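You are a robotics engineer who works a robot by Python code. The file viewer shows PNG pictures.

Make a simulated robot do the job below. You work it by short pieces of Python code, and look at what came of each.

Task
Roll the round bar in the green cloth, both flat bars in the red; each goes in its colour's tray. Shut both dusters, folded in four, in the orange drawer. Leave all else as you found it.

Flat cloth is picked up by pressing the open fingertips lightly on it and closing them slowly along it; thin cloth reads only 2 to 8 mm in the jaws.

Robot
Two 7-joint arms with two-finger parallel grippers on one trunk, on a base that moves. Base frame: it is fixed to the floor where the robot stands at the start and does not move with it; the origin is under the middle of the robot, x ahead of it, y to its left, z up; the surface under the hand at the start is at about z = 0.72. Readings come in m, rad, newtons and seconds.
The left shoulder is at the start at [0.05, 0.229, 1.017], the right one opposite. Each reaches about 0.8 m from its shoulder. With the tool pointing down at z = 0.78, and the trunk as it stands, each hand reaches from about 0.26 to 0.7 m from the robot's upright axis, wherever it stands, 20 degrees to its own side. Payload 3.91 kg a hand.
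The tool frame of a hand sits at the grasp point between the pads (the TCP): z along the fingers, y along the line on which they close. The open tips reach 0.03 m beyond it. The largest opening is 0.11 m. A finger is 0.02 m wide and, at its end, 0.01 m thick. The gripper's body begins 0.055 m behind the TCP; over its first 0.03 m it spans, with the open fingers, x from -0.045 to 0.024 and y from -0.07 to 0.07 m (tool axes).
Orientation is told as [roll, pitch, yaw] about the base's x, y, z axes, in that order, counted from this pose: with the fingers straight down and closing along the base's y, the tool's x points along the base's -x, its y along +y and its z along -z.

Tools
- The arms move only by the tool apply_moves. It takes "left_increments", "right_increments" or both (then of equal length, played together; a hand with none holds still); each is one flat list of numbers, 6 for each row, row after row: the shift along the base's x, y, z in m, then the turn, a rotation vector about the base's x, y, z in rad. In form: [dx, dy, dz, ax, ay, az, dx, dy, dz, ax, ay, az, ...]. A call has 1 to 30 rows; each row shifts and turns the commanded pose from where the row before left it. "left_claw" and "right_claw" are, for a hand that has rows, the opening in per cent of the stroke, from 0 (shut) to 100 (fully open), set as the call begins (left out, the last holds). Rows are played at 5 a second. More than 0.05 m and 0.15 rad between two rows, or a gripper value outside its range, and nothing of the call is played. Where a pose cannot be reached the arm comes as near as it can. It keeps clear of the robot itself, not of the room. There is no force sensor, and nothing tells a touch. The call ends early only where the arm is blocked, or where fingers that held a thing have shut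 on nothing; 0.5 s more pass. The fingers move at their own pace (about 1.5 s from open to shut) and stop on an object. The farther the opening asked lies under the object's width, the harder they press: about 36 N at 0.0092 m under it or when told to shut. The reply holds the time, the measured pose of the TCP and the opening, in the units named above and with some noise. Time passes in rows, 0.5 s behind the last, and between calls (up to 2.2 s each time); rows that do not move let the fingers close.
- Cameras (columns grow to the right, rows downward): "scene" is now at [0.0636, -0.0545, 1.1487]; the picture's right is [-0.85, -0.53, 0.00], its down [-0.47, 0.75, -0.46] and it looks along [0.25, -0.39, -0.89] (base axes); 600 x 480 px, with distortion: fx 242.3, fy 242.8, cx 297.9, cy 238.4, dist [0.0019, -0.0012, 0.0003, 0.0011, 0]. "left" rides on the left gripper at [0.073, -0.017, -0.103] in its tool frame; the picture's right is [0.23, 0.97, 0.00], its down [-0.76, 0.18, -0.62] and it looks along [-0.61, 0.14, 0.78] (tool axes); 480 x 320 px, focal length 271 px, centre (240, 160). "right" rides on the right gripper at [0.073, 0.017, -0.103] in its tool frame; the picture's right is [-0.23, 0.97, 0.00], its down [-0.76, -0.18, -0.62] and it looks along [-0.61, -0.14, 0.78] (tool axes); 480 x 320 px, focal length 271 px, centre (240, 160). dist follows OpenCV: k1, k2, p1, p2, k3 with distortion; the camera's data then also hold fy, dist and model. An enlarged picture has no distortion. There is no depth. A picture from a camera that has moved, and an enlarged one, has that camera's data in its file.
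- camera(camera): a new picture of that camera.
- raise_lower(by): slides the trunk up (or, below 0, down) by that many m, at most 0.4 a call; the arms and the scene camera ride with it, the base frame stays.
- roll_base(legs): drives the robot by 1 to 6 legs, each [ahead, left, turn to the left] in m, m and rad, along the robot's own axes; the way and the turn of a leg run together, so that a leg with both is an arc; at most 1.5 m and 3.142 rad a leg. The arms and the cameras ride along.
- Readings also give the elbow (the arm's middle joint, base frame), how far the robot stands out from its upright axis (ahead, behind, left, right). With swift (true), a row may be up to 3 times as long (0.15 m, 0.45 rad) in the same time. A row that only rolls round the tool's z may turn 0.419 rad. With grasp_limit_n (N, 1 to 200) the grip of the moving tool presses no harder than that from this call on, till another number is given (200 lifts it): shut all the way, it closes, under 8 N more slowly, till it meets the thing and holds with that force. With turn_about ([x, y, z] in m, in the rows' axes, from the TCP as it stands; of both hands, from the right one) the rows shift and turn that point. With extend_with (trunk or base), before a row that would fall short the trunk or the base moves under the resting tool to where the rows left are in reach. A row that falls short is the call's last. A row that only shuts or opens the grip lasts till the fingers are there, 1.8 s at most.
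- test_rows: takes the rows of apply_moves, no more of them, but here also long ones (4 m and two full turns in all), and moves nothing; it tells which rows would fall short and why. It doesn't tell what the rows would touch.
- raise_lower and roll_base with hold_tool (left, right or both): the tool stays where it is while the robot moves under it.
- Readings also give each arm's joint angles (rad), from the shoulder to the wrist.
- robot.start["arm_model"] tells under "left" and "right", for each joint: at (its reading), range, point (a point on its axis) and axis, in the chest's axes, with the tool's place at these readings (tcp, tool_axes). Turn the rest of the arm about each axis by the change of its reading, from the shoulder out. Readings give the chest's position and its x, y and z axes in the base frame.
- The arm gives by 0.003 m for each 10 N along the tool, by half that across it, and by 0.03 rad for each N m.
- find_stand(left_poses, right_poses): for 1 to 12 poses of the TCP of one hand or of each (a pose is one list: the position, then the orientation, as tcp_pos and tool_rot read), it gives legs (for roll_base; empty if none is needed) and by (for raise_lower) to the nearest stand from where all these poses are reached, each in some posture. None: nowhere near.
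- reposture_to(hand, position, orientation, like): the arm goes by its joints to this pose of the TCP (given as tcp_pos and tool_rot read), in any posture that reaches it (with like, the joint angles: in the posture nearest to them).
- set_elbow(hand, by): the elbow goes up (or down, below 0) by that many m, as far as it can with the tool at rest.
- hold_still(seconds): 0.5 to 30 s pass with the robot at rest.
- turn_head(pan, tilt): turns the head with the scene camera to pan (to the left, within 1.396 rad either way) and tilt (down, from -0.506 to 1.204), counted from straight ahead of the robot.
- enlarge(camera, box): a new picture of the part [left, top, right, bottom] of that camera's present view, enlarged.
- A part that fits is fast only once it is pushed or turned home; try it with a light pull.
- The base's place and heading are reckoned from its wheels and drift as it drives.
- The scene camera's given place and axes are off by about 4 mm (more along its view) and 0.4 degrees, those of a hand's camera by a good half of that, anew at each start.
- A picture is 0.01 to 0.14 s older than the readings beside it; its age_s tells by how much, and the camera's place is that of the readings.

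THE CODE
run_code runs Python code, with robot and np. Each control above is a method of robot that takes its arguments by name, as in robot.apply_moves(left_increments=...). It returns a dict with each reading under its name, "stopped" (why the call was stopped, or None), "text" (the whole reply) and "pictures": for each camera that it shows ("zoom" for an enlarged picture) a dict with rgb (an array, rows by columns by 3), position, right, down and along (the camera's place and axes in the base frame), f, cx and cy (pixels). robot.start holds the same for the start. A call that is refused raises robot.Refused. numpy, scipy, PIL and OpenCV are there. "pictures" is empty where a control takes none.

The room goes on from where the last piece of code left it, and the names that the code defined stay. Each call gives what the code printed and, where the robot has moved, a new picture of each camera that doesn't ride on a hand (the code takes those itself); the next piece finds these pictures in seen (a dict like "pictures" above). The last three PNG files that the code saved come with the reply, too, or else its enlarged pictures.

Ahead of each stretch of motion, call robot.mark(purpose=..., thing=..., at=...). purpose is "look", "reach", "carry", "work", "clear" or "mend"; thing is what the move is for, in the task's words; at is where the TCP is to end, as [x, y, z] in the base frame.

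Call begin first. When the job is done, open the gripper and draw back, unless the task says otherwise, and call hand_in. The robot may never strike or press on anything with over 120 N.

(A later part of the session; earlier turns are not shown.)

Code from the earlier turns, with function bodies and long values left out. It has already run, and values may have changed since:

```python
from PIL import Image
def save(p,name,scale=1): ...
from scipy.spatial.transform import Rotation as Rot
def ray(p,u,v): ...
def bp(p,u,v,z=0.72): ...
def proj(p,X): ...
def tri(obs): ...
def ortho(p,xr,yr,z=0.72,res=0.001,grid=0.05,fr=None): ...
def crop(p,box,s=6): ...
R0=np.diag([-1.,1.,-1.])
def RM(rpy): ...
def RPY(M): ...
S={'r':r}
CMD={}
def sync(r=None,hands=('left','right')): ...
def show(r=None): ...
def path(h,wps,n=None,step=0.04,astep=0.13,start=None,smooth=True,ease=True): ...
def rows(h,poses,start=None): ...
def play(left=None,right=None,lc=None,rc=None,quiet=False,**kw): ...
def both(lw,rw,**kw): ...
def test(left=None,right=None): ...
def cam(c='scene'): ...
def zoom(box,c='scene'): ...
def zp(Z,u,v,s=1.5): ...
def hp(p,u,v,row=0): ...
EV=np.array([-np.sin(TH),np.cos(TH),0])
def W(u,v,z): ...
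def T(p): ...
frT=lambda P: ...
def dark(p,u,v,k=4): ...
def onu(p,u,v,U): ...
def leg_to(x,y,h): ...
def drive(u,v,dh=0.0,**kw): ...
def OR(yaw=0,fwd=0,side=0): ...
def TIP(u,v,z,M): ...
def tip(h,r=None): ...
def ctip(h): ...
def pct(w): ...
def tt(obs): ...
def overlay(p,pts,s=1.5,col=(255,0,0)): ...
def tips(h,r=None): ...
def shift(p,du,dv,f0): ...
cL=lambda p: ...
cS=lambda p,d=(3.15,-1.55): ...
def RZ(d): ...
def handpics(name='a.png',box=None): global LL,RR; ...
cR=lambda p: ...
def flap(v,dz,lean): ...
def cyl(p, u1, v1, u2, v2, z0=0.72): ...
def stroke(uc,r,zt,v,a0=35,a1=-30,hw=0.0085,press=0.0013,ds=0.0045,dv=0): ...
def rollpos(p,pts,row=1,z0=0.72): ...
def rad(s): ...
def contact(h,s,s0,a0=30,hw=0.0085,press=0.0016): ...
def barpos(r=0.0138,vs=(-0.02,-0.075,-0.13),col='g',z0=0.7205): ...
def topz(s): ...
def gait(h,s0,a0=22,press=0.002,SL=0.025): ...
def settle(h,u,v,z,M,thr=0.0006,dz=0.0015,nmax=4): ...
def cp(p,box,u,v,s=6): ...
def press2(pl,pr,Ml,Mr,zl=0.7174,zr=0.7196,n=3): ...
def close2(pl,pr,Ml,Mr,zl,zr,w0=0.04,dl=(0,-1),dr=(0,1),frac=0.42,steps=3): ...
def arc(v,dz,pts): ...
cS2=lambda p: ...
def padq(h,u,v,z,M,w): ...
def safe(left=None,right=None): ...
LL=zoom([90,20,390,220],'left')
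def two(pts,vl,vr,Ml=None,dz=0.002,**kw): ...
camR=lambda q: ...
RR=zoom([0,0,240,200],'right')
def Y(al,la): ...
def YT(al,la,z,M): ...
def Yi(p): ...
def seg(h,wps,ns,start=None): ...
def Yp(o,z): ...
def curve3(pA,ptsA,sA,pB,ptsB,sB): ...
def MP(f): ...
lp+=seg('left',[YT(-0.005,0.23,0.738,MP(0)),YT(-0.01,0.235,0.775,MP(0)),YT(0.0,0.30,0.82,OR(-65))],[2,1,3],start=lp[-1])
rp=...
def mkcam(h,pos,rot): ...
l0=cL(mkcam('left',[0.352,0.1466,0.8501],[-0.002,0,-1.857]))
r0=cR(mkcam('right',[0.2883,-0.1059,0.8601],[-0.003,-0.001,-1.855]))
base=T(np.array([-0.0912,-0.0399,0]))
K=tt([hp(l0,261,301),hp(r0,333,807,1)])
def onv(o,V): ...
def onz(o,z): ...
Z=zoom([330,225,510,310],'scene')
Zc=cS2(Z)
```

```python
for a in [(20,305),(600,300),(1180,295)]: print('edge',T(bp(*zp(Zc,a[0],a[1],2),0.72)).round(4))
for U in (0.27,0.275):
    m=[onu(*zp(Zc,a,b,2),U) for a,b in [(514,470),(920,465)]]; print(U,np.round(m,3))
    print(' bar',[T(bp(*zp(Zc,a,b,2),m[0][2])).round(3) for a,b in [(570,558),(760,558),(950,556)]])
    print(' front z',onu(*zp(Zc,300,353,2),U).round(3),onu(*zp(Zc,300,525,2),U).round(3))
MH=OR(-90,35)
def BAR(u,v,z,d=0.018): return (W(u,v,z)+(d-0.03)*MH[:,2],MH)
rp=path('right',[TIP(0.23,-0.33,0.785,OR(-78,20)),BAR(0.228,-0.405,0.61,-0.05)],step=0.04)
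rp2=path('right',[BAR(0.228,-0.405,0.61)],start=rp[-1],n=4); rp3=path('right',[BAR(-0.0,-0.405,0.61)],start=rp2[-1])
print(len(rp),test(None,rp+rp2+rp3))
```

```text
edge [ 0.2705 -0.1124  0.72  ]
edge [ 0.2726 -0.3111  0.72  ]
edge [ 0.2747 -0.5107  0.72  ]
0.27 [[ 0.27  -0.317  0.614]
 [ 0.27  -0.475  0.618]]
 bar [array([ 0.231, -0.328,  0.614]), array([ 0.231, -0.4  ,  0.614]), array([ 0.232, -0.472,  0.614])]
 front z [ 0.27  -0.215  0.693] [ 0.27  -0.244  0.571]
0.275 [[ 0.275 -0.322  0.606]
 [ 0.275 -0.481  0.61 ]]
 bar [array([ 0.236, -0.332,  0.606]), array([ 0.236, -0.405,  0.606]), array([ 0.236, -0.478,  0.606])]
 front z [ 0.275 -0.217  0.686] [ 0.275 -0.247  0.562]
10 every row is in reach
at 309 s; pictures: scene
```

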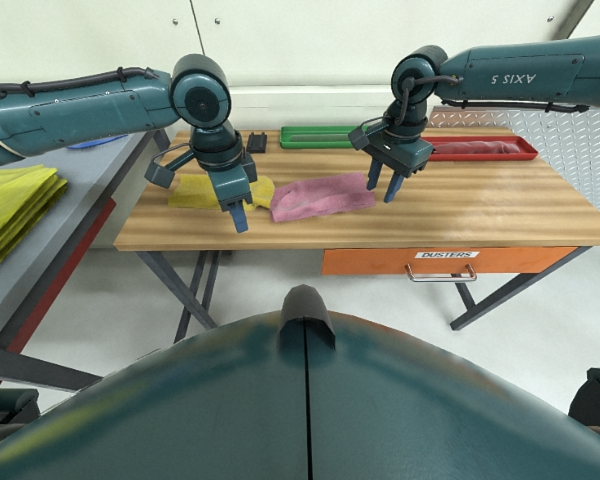

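```python
rp=path('right',[TIP(0.225,-0.33,0.775,OR(-80,22)),BAR(0.232,-0.398,0.611,-0.045)],step=0.04)
safe(None,rp)
robot.mark(purpose='reach',thing='orange drawer',at=list(BAR(0.232,-0.398,0.611)[0]))
play(None,rp,rc=pct(0.036))
RR=cam('right'); save(RR,'r.png',2)
Z=zoom([330,225,510,310],'scene'); Zc=cS2(Z); save(Z,'z.png',1.6)
```

```text
t 312.4 stopped None
left [0.2487 0.0337 0.8505] [-0.002 -0.002 -1.319] w 0.0356 elb [0.201 0.33  1.025] err [-0.4  0.1  0.1] q [ 1.62  0.64 -1.53  1.93  1.63 -1.62  0.16]
right [ 0.1139 -0.4262  0.6724] [ 0.607  0.002 -1.75 ] w 0.0376 elb [-0.196 -0.549  0.998] err [ 0.4 -0.5 -0. ] q [ 1.55  1.52 -2.3   2.23 -2.81  0.71 -0.22]
base [-0.1787, -0.0064, -0.181] chest [-0.1759, -0.0054, 1.0121]
at 312 s; pictures: scene, r.png, z.png
```

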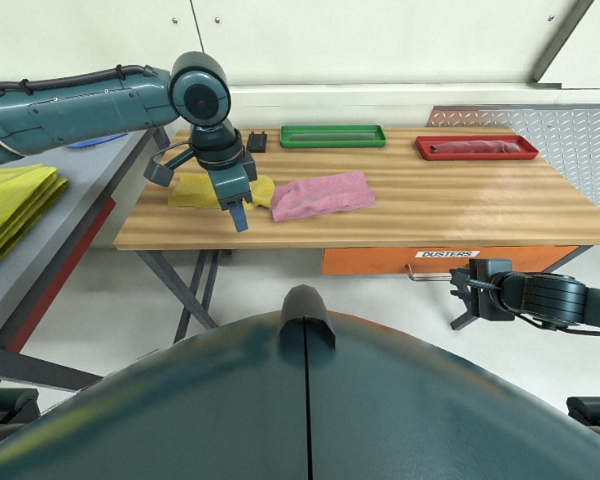

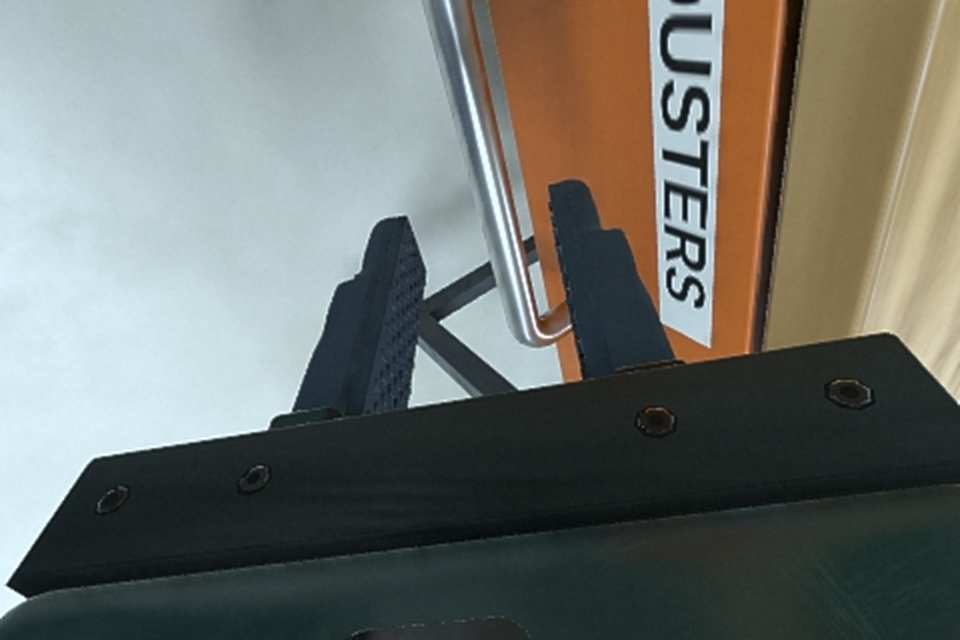

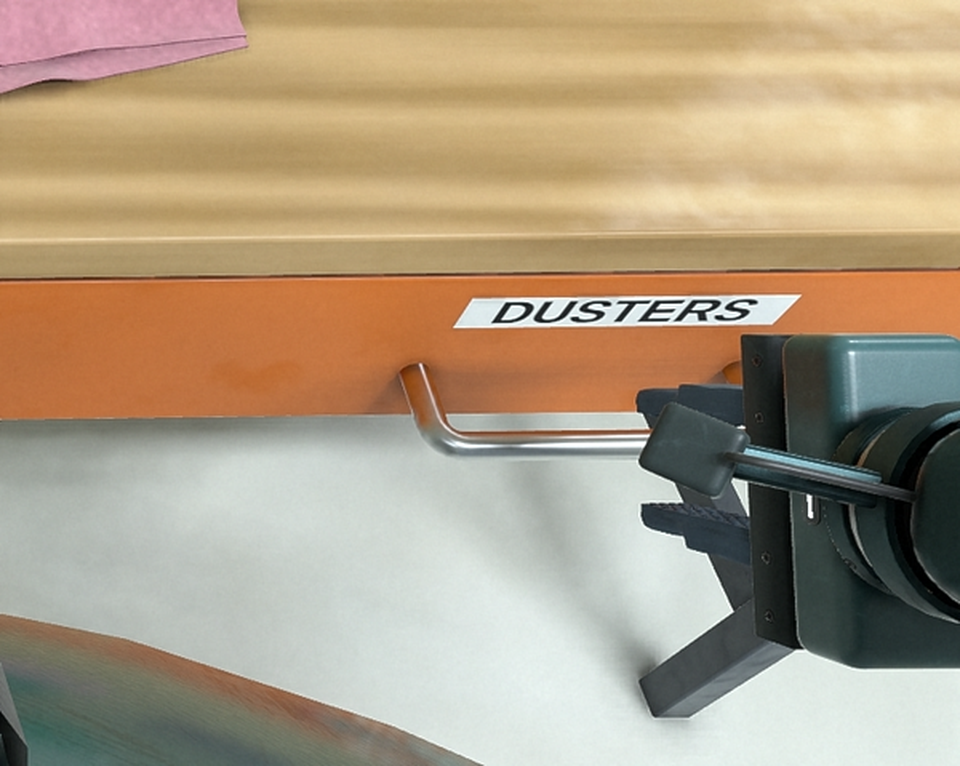

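```python
r2=cR(RR)
def plane(o1,o2):
    a,d1=ray(*o1); _,d2=ray(*o2); n=np.cross(d1,d2); return a,n/np.linalg.norm(n)
a1,n1=plane(hp(r2,447,0),hp(r2,521,310))
for px in (470,620):
    o,d=ray(*zp(Zc,px,444.5 if px==470 else 443.5,1.6)); X=o+d*((a1-o)@n1)/(d@n1); print(T(X).round(4))
print('label corner',tt([hp(r2,712,347),zp(Zc,801,295,1.6)]),tt([hp(r2,661,325),zp(Zc,774,324,1.6)]))
print('right bend',[onu(*hp(r2,530,333),U).round(3) for U in (0.23,0.235)])
print([ (j['range']) for j in robot.start['arm_model']['right']['joints']] if 'joints' in robot.start['arm_model']['right'] else robot.start['arm_model']['right'])
rp2=path('right',[BAR(0.233,-0.398,0.611)],n=4); rp3=path('right',[BAR(0.008,-0.40,0.611)],start=rp2[-1],step=0.03)
print(test(None,rp2+rp3))
```

```text
[ 0.2455 -0.3486  0.5867]
[ 0.2951 -0.4834  0.4971]
label corner (array([ 0.2795, -0.4817,  0.6664]), array([0.1, 0.1])) (array([ 0.2811, -0.4855,  0.6396]), array([0.5, 0.5]))
right bend [array([ 0.23 , -0.47 ,  0.616]), array([ 0.235, -0.478,  0.607])]
{'at': [0.40579, 1.50343, -0.38589, 2.24798, -1.61111, 1.62787, -2.43578], 'range': [[-1.15192, 2.96706], [-0.40143, 2.56563], [-2.56563, 2.56563], [0.03491, 2.51327], [-2.86234, 2.86234], [-2.00713, 2.00713], [-3.00197, 3.00197]], 'point': [[0.05, -0.1646, 0.0], [0.05, -0.229, 0.0], [0.0525, -0.3218, -0.0058], [0.0782, -0.5378, -0.0188], [0.1643, -0.4911, -0.0142], [0.3198, -0.3595, -0.003], [0.3199, -0.3598, -0.058]], 'axis': [[0.0, -1.0, 0.0], [-0.9188, 0.0, -0.3948], [0.0266, -0.9977, -0.0619], [-0.019, -0.0624, 0.9979], [0.7622, 0.645, 0.0549], [-0.6457, 0.7636, -0.005], [0.0016, -0.0052, -1.0]], 'slides': [False, False, False, False, False, False, False], 'tcp': [0.3201, -0.3605, -0.193], 'tool_axes': [[-1.0, 0.0038, -0.0016], [0.0038, 1.0, -0.0052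], [0.0016, -0.0052, -1.0]]}
every row is in reach
at 312 s; pictures: scene
```

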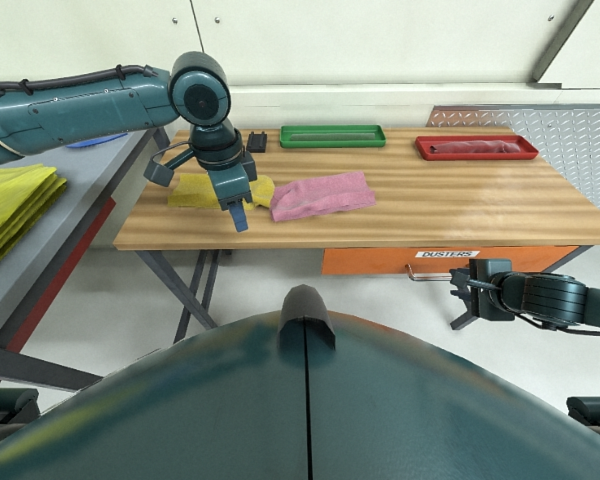

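```python
rp2=path('right',[BAR(0.239,-0.40,0.601)],n=4)
safe(None,rp2); play(None,rp2,rc=pct(0.03),quiet=True)
play(None,[rp2[-1]],rc=0,quiet=True); print(S['r']['right_gripper_width'],np.round((np.array(S['r']['right_tcp_pos'])-CMD['right'][0])*1000,1))
rp3=path('right',[BAR(0.09,-0.401,0.601)],step=0.02)
safe(None,rp3)
robot.mark(purpose='work',thing='orange drawer',at=list(BAR(0.014,-0.402,0.601)[0]))
play(None,rp3)
Z=zoom([300,215,600,365],'scene'); Zc=cS2(Z); save(Z,'z.png',1.8)
```

```text
0.0139 [1.1 0.3 1.7]
t 316.9 stopped None
left [0.2487 0.0338 0.8504] [-0.002 -0.002 -1.319] w 0.0356 elb [0.201 0.33  1.026] err [-0.4  0.2  0. ] q [ 1.62  0.64 -1.54  1.93  1.63 -1.61  0.16]
right [ 0.0097 -0.4086  0.6125] [ 0.613  0.    -1.733] w 0.0139 elb [-0.37  -0.44   0.886] err [0.8 0.8 1.7] q [-1.01  0.84  0.21  2.26 -2.85  0.67 -0.97]
base [-0.1787, -0.0064, -0.181] chest [-0.176, -0.0053, 1.0116]
at 317 s; pictures: scene, z.png
```

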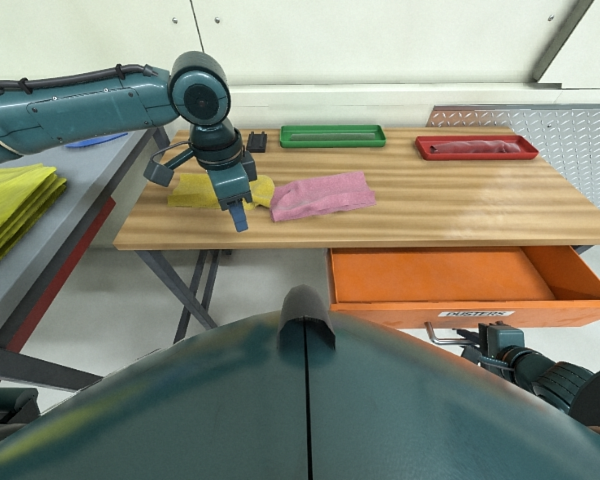

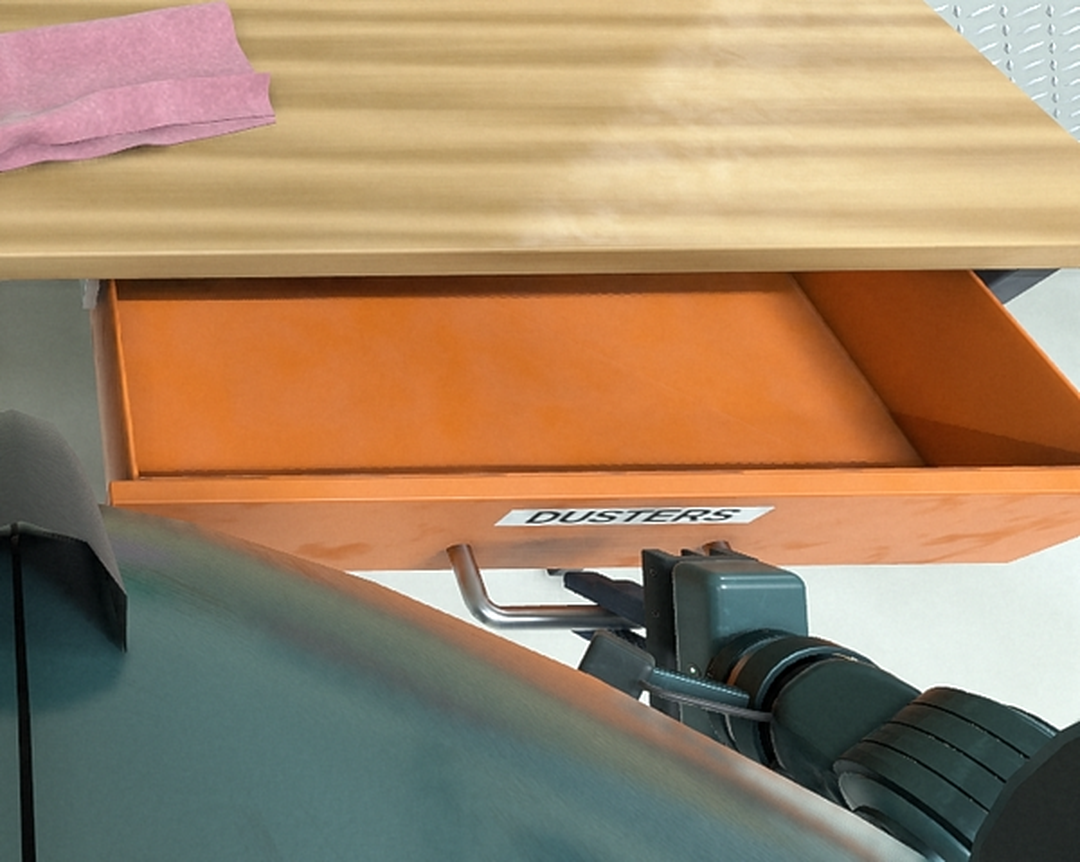

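```python
rp3=path('right',[BAR(0.016,-0.402,0.6015)],step=0.015)
print(test(None,rp3))
safe(None,rp3)
play(None,rp3[:3]); 
e=np.linalg.norm(np.array(S['r']['right_tcp_pos'])-CMD['right'][0])
if e<0.005: play(None,rp3[3:])
Z=zoom([300,215,600,365],'scene'); Zc=cS2(Z); save(Z,'z.png',1.8)
```

```text
every row is in reach
t 317.9 stopped None
left [0.2483 0.0337 0.851 ] [-0.002 -0.002 -1.319] w 0.0356 elb [0.201 0.33  1.026] err [-0.8  0.1  0.6] q [ 1.62  0.64 -1.54  1.93  1.63 -1.61  0.16]
right [-0.0269 -0.4022  0.6124] [ 0.613  0.    -1.733] w 0.0139 elb [-0.405 -0.404  0.897] err [0.7 1.  1.3] q [-1.14  0.7   0.29  2.3  -2.82  0.61 -1.12]
base [-0.1787, -0.0064, -0.181] chest [-0.1763, -0.0051, 1.0117]
t 318.8 stopped None
left [0.2485 0.0335 0.8507] [-0.002 -0.002 -1.319] w 0.0356 elb [0.201 0.33  1.026] err [-0.6 -0.1  0.3] q [ 1.62  0.64 -1.54  1.93  1.63 -1.61  0.16]
right [-0.063  -0.3959  0.6122] [ 0.607  0.002 -1.73 ] w 0.0139 elb [-0.441 -0.315  0.883] err [1.1 1.1 0.9] q [-1.17  0.38  0.4   2.32 -2.55  0.63 -1.63]
base [-0.1787, -0.0065, -0.181] chest [-0.1761, -0.0054, 1.012]
at 319 s; pictures: scene, z.png
```

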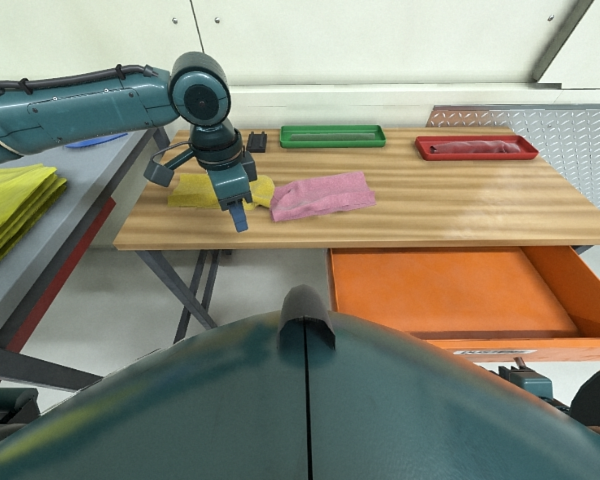

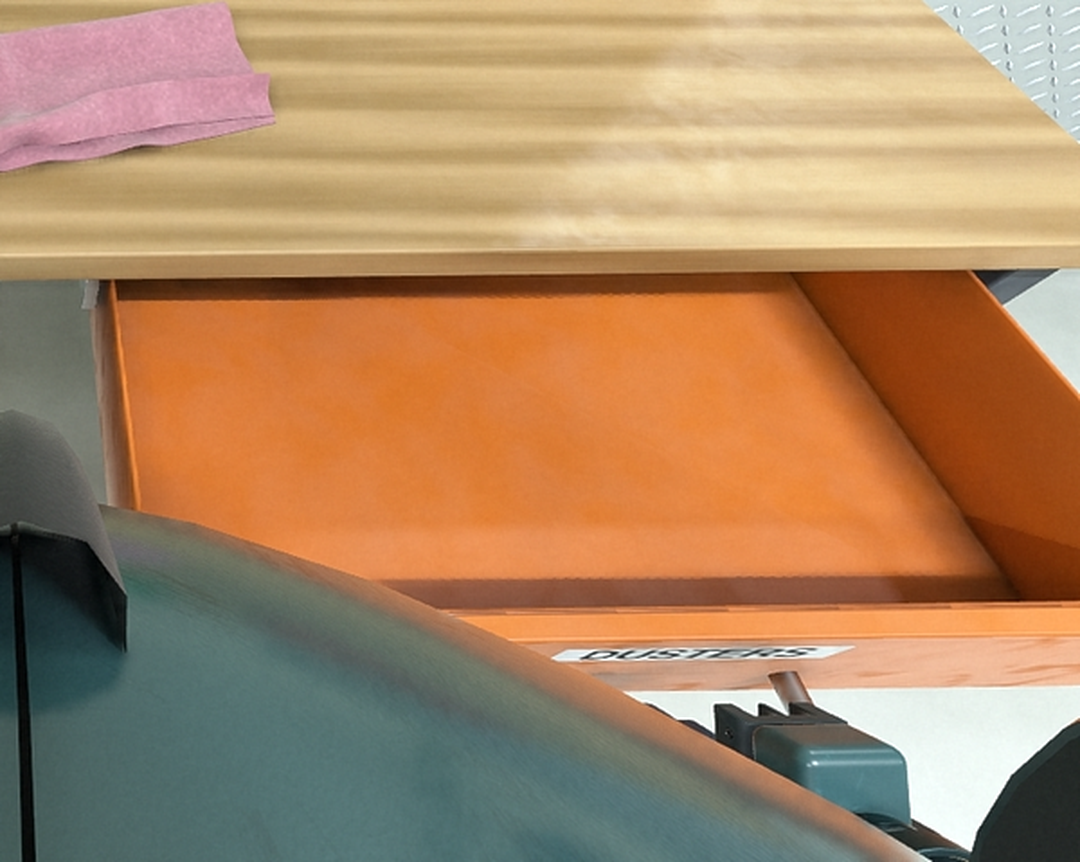

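```python
Z=zoom([155,150,395,245],'scene'); Zc=cS2(Z)
Image.fromarray(ortho(Zc,(0.28,0.58),(-0.28,0.36),0.724,0.0005,0.05,fr=frT)).save('o.png')
MR=OR(10); ML=OR(-5)
rp=path('right',[BAR(0.016,-0.402,0.6015,-0.018)],n=2)
rp+=path('right',[TIP(0.0,-0.402,0.70,OR(-85,28)),TIP(0.05,-0.39,0.79,OR(-65,15)),TIP(0.25,-0.26,0.82,OR(-25,4)),TIP(0.418,-0.10,0.775,MR)],start=rp[-1],step=0.045)
print(len(rp),test(None,rp[:30]))
```

```text
24 right hand would fall short: row 4, 5, 6, 7, 8, 9, 10, 11, 12, 13, 14 (row 4: joint 1, 4 at its end (1 is at the shoulder); short by 0.021 m and 0.035 rad; another posture of the arm reaches the last pose; with extend_with the robot looks for a place from which the rows are in reach)
at 319 s; pictures: scene, o.png
```

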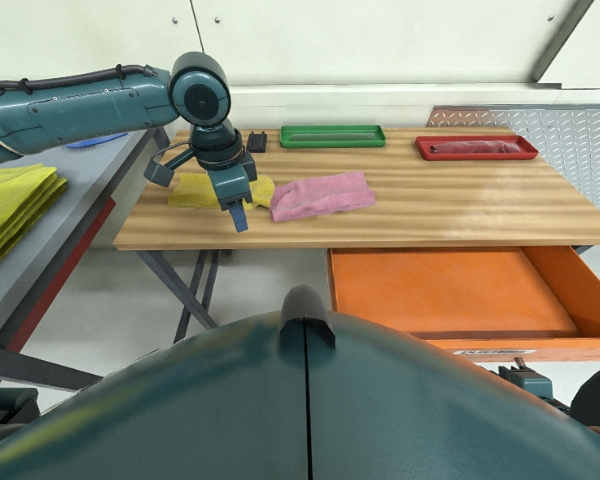

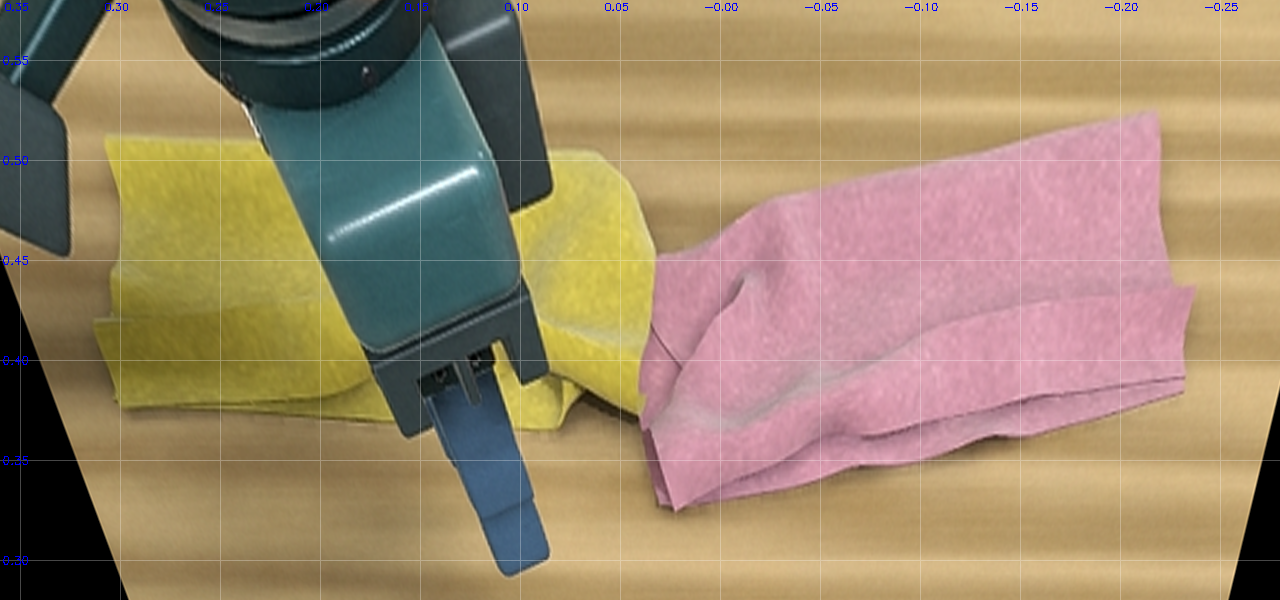

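```python
def trypath(wps,step=0.045):
    rp=path('right',[BAR(0.016,-0.402,0.6015,-0.016)],n=2)
    rp+=path('right',wps,start=rp[-1],step=step)
    t=test(None,rp[:30]); print(len(rp),t[:330]); return rp
end=[TIP(0.27,-0.28,0.82,OR(-20,4)),TIP(0.418,-0.10,0.775,MR)]
c1=trypath([TIP(0.012,-0.47,0.67,OR(-88,25,10)),TIP(0.04,-0.50,0.75,OR(-75,15,18)),TIP(0.14,-0.44,0.80,OR(-50,8,12))]+end)
c2=trypath([TIP(0.015,-0.43,0.665,OR(-88,22,15)),TIP(0.035,-0.44,0.735,OR(-78,10,28)),TIP(0.13,-0.40,0.785,OR(-55,5,20))]+end)
c3=trypath([TIP(0.015,-0.43,0.665,OR(-80,22,10)),TIP(0.035,-0.46,0.735,OR(-60,10,20)),TIP(0.13,-0.42,0.775,OR(-35,5,15))]+end)
```

```text
25 right hand would fall short: row 21, 22, 23, 24, 25 (row 21: joint 1, 2 at its end (1 is at the shoulder); short by 0.033 m and 0.07 rad; another posture of the arm reaches the last pose; with extend_with the robot looks for a place from which the rows are in reach)
25 right hand would fall short: row 21, 22, 23, 24, 25 (row 21: joint 1, 2 at its end (1 is at the shoulder); short by 0.018 m and 0.035 rad; another posture of the arm reaches the last pose; with extend_with the robot looks for a place from which the rows are in reach)
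26 right hand would fall short: row 22, 23, 24, 25, 26 (row 22: joint 1, 2 at its end (1 is at the shoulder); short by 0.033 m and 0.07 rad; another posture of the arm reaches the last pose; with extend_with the robot looks for a place from which the rows are in reach)
at 319 s; pictures: scene
```

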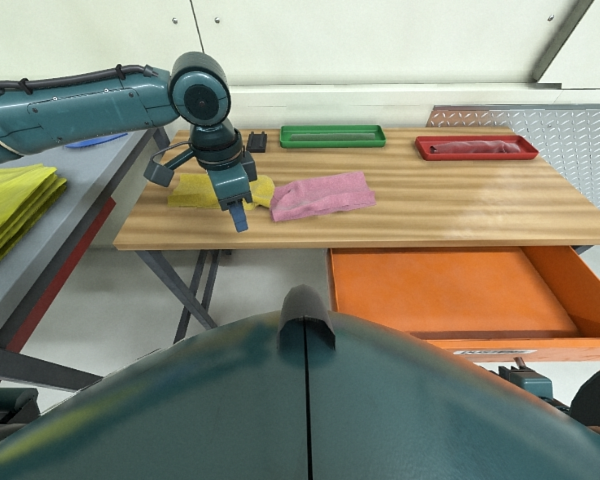

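```python
ML=OR(-2); MR=OR(10)
pl=(0.436,0.168); pr=(0.419,-0.091)
rp=[CMD['right']]*2+path('right',[BAR(0.016,-0.402,0.6015,-0.016)],n=2)
rp+=path('right',[TIP(0.015,-0.43,0.665,OR(-88,22,15)),TIP(0.035,-0.44,0.735,OR(-78,10,28)),TIP(0.13,-0.41,0.81,OR(-58,5,20))],start=rp[-1],step=0.045)
lp=path('left',[TIP(0.37,0.15,0.815,OR(-25)),TIP(pl[0],pl[1],0.775,ML)],n=len(rp))
safe(lp,rp)
robot.mark(purpose='clear',thing='orange drawer',at=list(rp[-1][0]))
play(lp,rp,lc=pct(0.052),rc=pct(0.03))
```

```text
t 322.0 stopped None
left [0.4592 0.0856 0.8046] [-0.002  0.003 -0.215] w 0.0518 elb [0.22  0.267 1.002] err [-0.1 -0.4 -0.4] q [ 1.53  0.43 -1.56  0.96  1.55 -1.55  0.5 ]
right [ 0.049  -0.4358  0.8387] [ 0.259  0.253 -1.182] w 0.0297 elb [-0.267 -0.524  0.937] err [0.1 0.6 0.6] q [-0.69  1.24  0.88  2.17 -1.4   1.64 -1.71]
base [-0.1787, -0.0064, -0.181] chest [-0.1762, -0.0055, 1.0127]
at 322 s; pictures: scene
```

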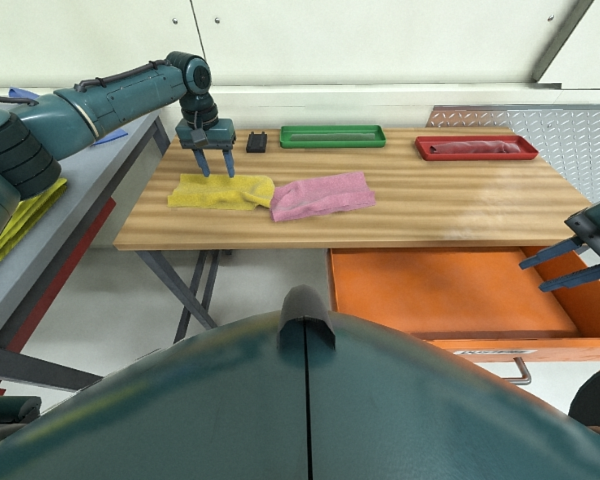

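```python
P,M=TIP(0.412,-0.098,0.80,MR)
def rpy(M): return [float(x) for x in Rot.from_matrix(M@R0.T).as_euler('xyz')]
print(rpy(M),np.abs(RM(rpy(M))-M).max())
robot.mark(purpose='reach',thing='pink duster',at=list(TIP(pr[0],pr[1],0.722,MR)[0]))
r=robot.reposture_to(hand='right',position=[float(x) for x in P],orientation=rpy(M),like=[1.8,0.0,-1.7,0.9,-1.3,1.5,-2.2])
S['r']=r; CMD['right']=(P,M); show()
handpics('a.png')
Z=zoom([155,150,395,245],'scene'); Zc=cS2(Z)
Image.fromarray(ortho(Zc,(0.28,0.58),(-0.28,0.36),0.724,0.0005,0.05,fr=frT)).save('o.png')
```

```text
[0.0, 0.0, -0.008191169379991037] 0.0
t 327.7 stopped None
left [0.4591 0.0858 0.8047] [-0.002  0.003 -0.215] w 0.0518 elb [0.22  0.267 1.002] err [-0.2 -0.2 -0.3] q [ 1.53  0.43 -1.56  0.96  1.55 -1.55  0.5 ]
right [ 0.3871 -0.1717  0.8297] [ 0.002  0.    -0.011] w 0.0297 elb [ 0.13  -0.327  1.022] err [-0.2 -0.5 -0.3] q [ 1.6   0.17 -1.61  0.96 -1.52  1.56 -2.52]
base [-0.1787, -0.0064, -0.181] chest [-0.1761, -0.0055, 1.0131]
at 328 s; pictures: scene, a.png, o.png
```

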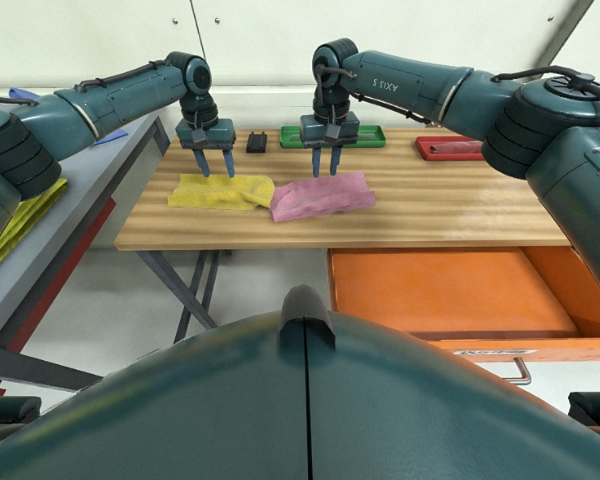

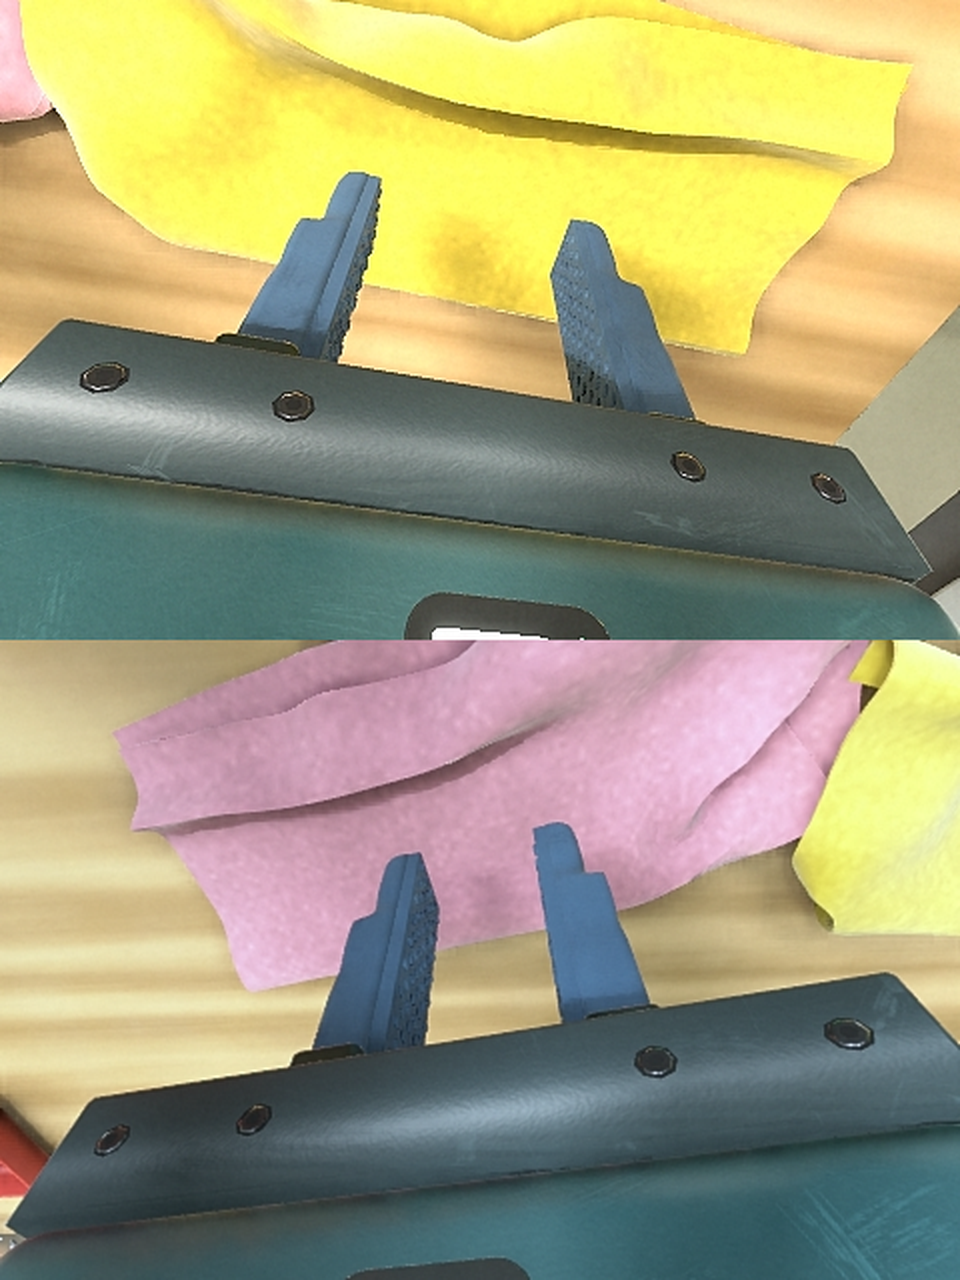

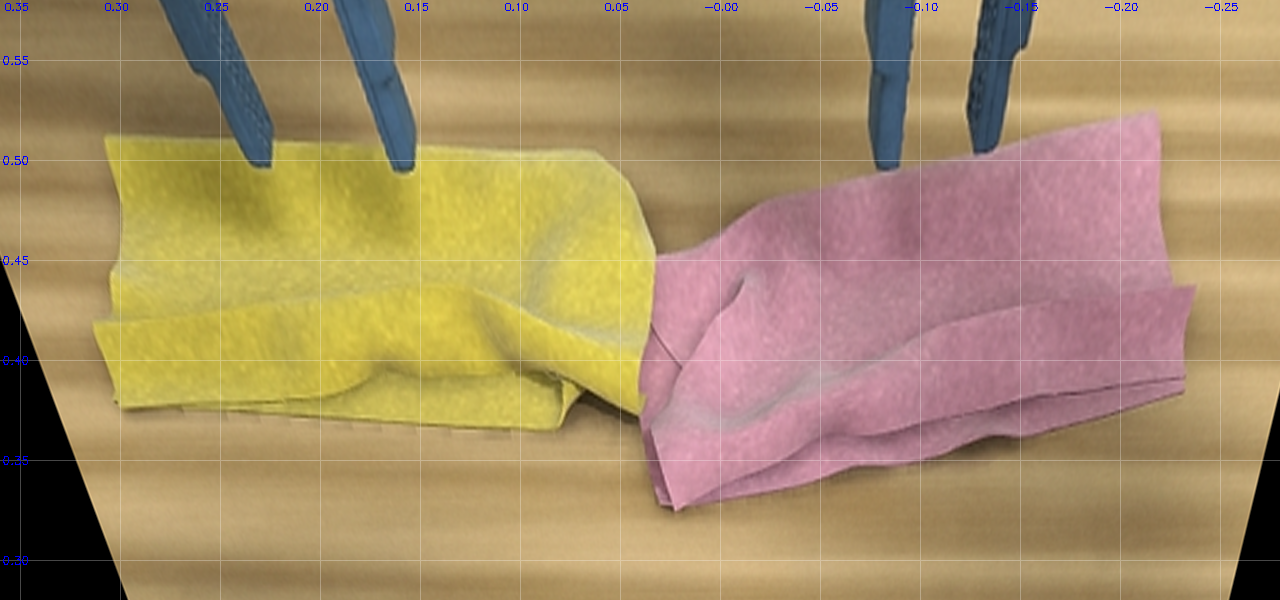

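```python
l2=cL(LL); r2=cR(RR)
for n,o,z in [('yl near',hp(l2,909,65),0.722),('yl mid',hp(l2,838,195),0.723),('yl far',hp(l2,748,354),0.724),('yfold',hp(l2,470,304),0.724),('yfoldR',hp(l2,175,245),0.724),('yA',hp(l2,50,110),0.735),('ynear',hp(l2,665,2),0.721),
              ('pr near',hp(r2,114,733,1),0.721),('pr mid',hp(r2,178,850,1),0.723),('pr far',hp(r2,248,990,1),0.727),('pfold',hp(r2,490,938,1),0.727),('pnear',hp(r2,310,642,1),0.721),('pl',hp(r2,860,690,1),0.73),('pl2',hp(r2,800,840,1),0.73)]:
    print(n,T(bp(*o,z)).round(4))
```

```text
yl near [0.3788 0.2987 0.722 ]
yl mid [0.4231 0.3027 0.723 ]
yl far [0.501  0.3089 0.724 ]
yfold [0.4978 0.1793 0.724 ]
yfoldR [0.4921 0.061  0.724 ]
yA [0.4413 0.0352 0.735 ]
ynear [0.3776 0.2156 0.721 ]
pr near [ 0.3886 -0.2362  0.721 ]
pr mid [ 0.4362 -0.2309  0.723 ]
pr far [ 0.513  -0.2252  0.727 ]
pfold [ 0.4877 -0.1007  0.727 ]
pnear [ 0.3636 -0.1552  0.721 ]
pl [0.3877 0.0321 0.73  ]
pl2 [0.4436 0.0283 0.73  ]
at 328 s; pictures: none, as the robot has not moved
```

```python
ML=OR(0); MR=OR(8)
pl=(0.436,0.170); pr=(0.4225,-0.098)
lp,rp=both([TIP(pl[0]+0.003,pl[1],0.745,ML),TIP(pl[0],pl[1],0.729,ML)],[TIP(pr[0]+0.003,pr[1],0.75,MR),TIP(pr[0],pr[1],0.731,MR)],step=0.02)
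safe(lp,rp)
robot.mark(purpose='reach',thing='both dusters',at=list(TIP(pl[0],pl[1],0.722,ML)[0]))
play(lp,rp,lc=pct(0.05),rc=pct(0.05),quiet=True)
zl,zr=press2(pl,pr,ML,MR,zl=0.7198,zr=0.7222,n=2)
print(zl,zr,tip('left'),tip('right'))
close2(pl,pr,ML,MR,zl,zr,w0=0.05,dl=(0,-1),dr=(-0.14,0.99),frac=0.46,steps=4)
handpics('a.png')
Z=zoom([155,130,395,245],'scene'); Zc=cS2(Z); save(Z,'z.png',2)
```

```text
press 0.7198 0.3 0.7222 0.7
press 0.7185 1.1 0.7222 0.7
0.7185 0.7222 [0.43514364 0.17005796 0.71960019] [ 0.42246209 -0.09806341  0.72290013]
widths 0.0026 0.0023
at 334 s; pictures: scene, a.png, z.png
```

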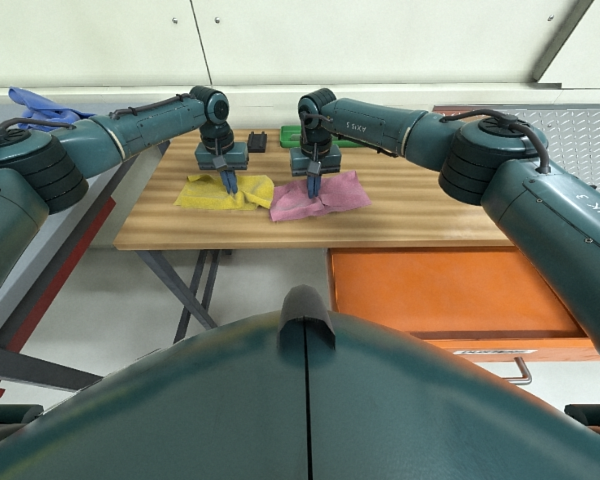

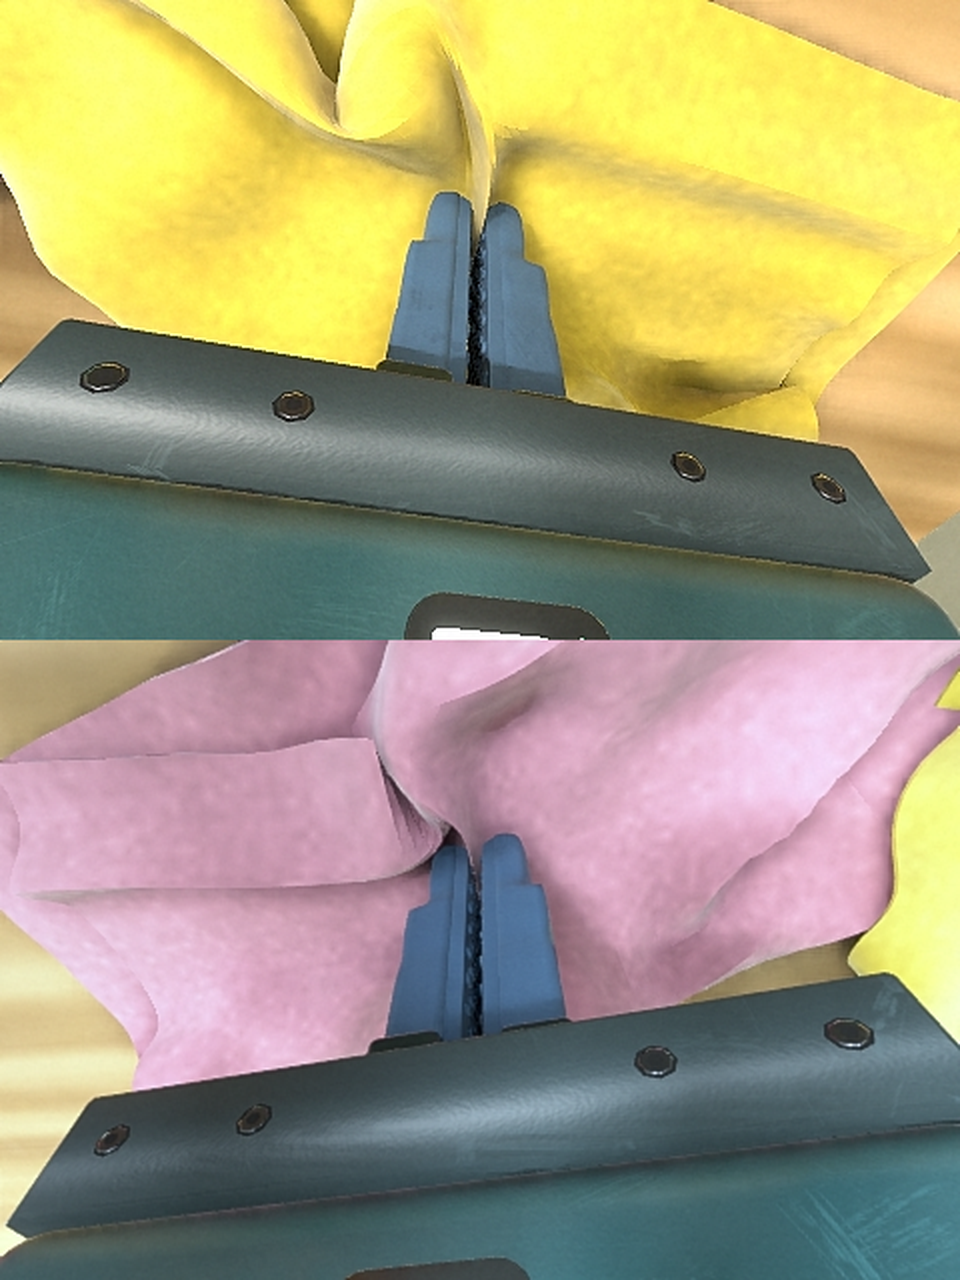

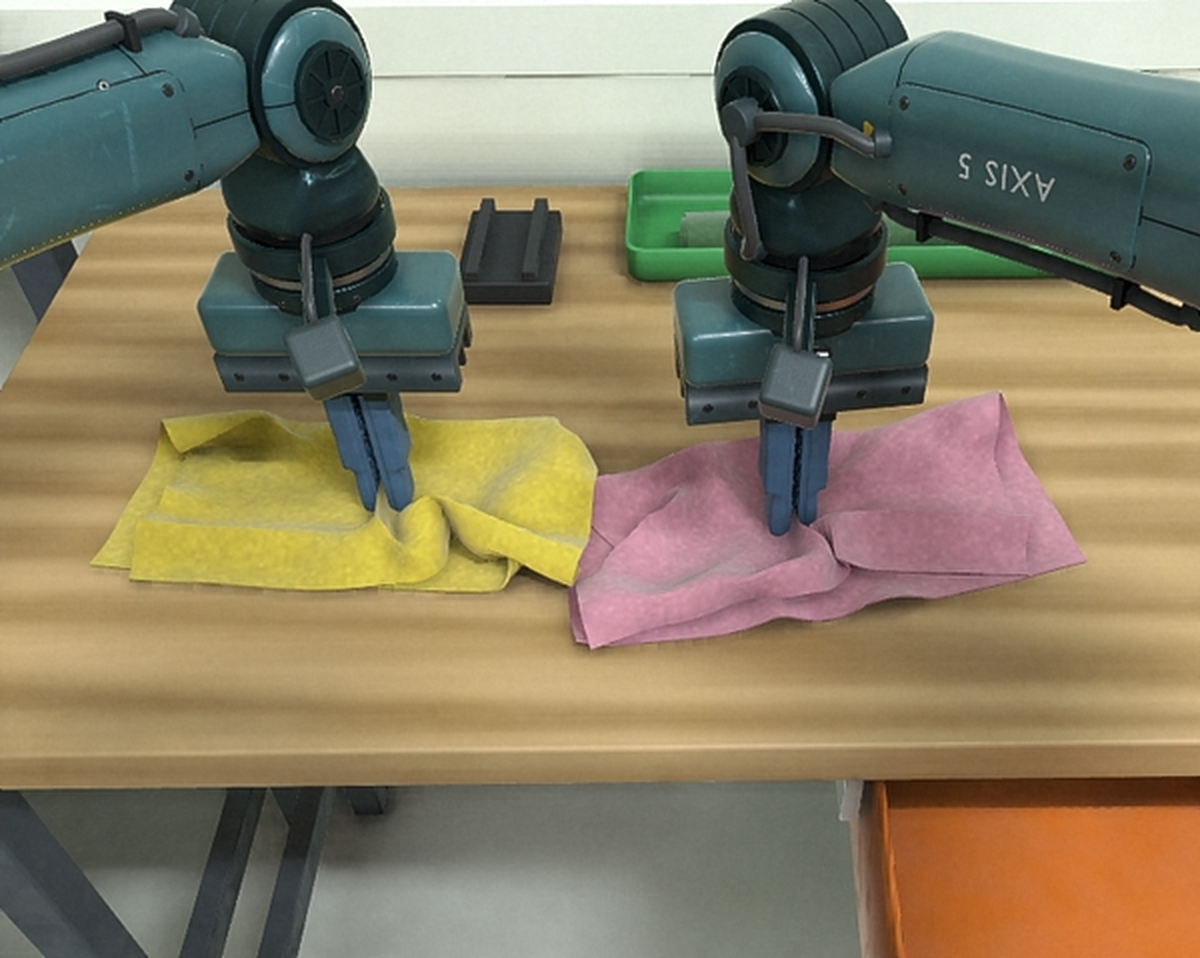

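```python
robot.mark(purpose='mend',thing='both dusters',at=list(TIP(pl[0],pl[1],zl,ML)[0]))
for w in (0.016,0.03,0.042):
    d=0.46*(0.05-w)
    play([TIP(pl[0],pl[1]-d,zl,ML)],[TIP(pr[0]-0.14*d,pr[1]+0.99*d,zr,MR)],lc=pct(w),rc=pct(w),quiet=True)
handpics('a.png')
Z=zoom([155,130,395,245],'scene'); Zc=cS2(Z); save(Z,'z.png',2)
Image.fromarray(ortho(Zc,(0.28,0.58),(-0.28,0.36),0.724,0.0005,0.05,fr=frT)).save('o.png')
```

```text
at 336 s; pictures: scene, a.png, z.png, o.png
```

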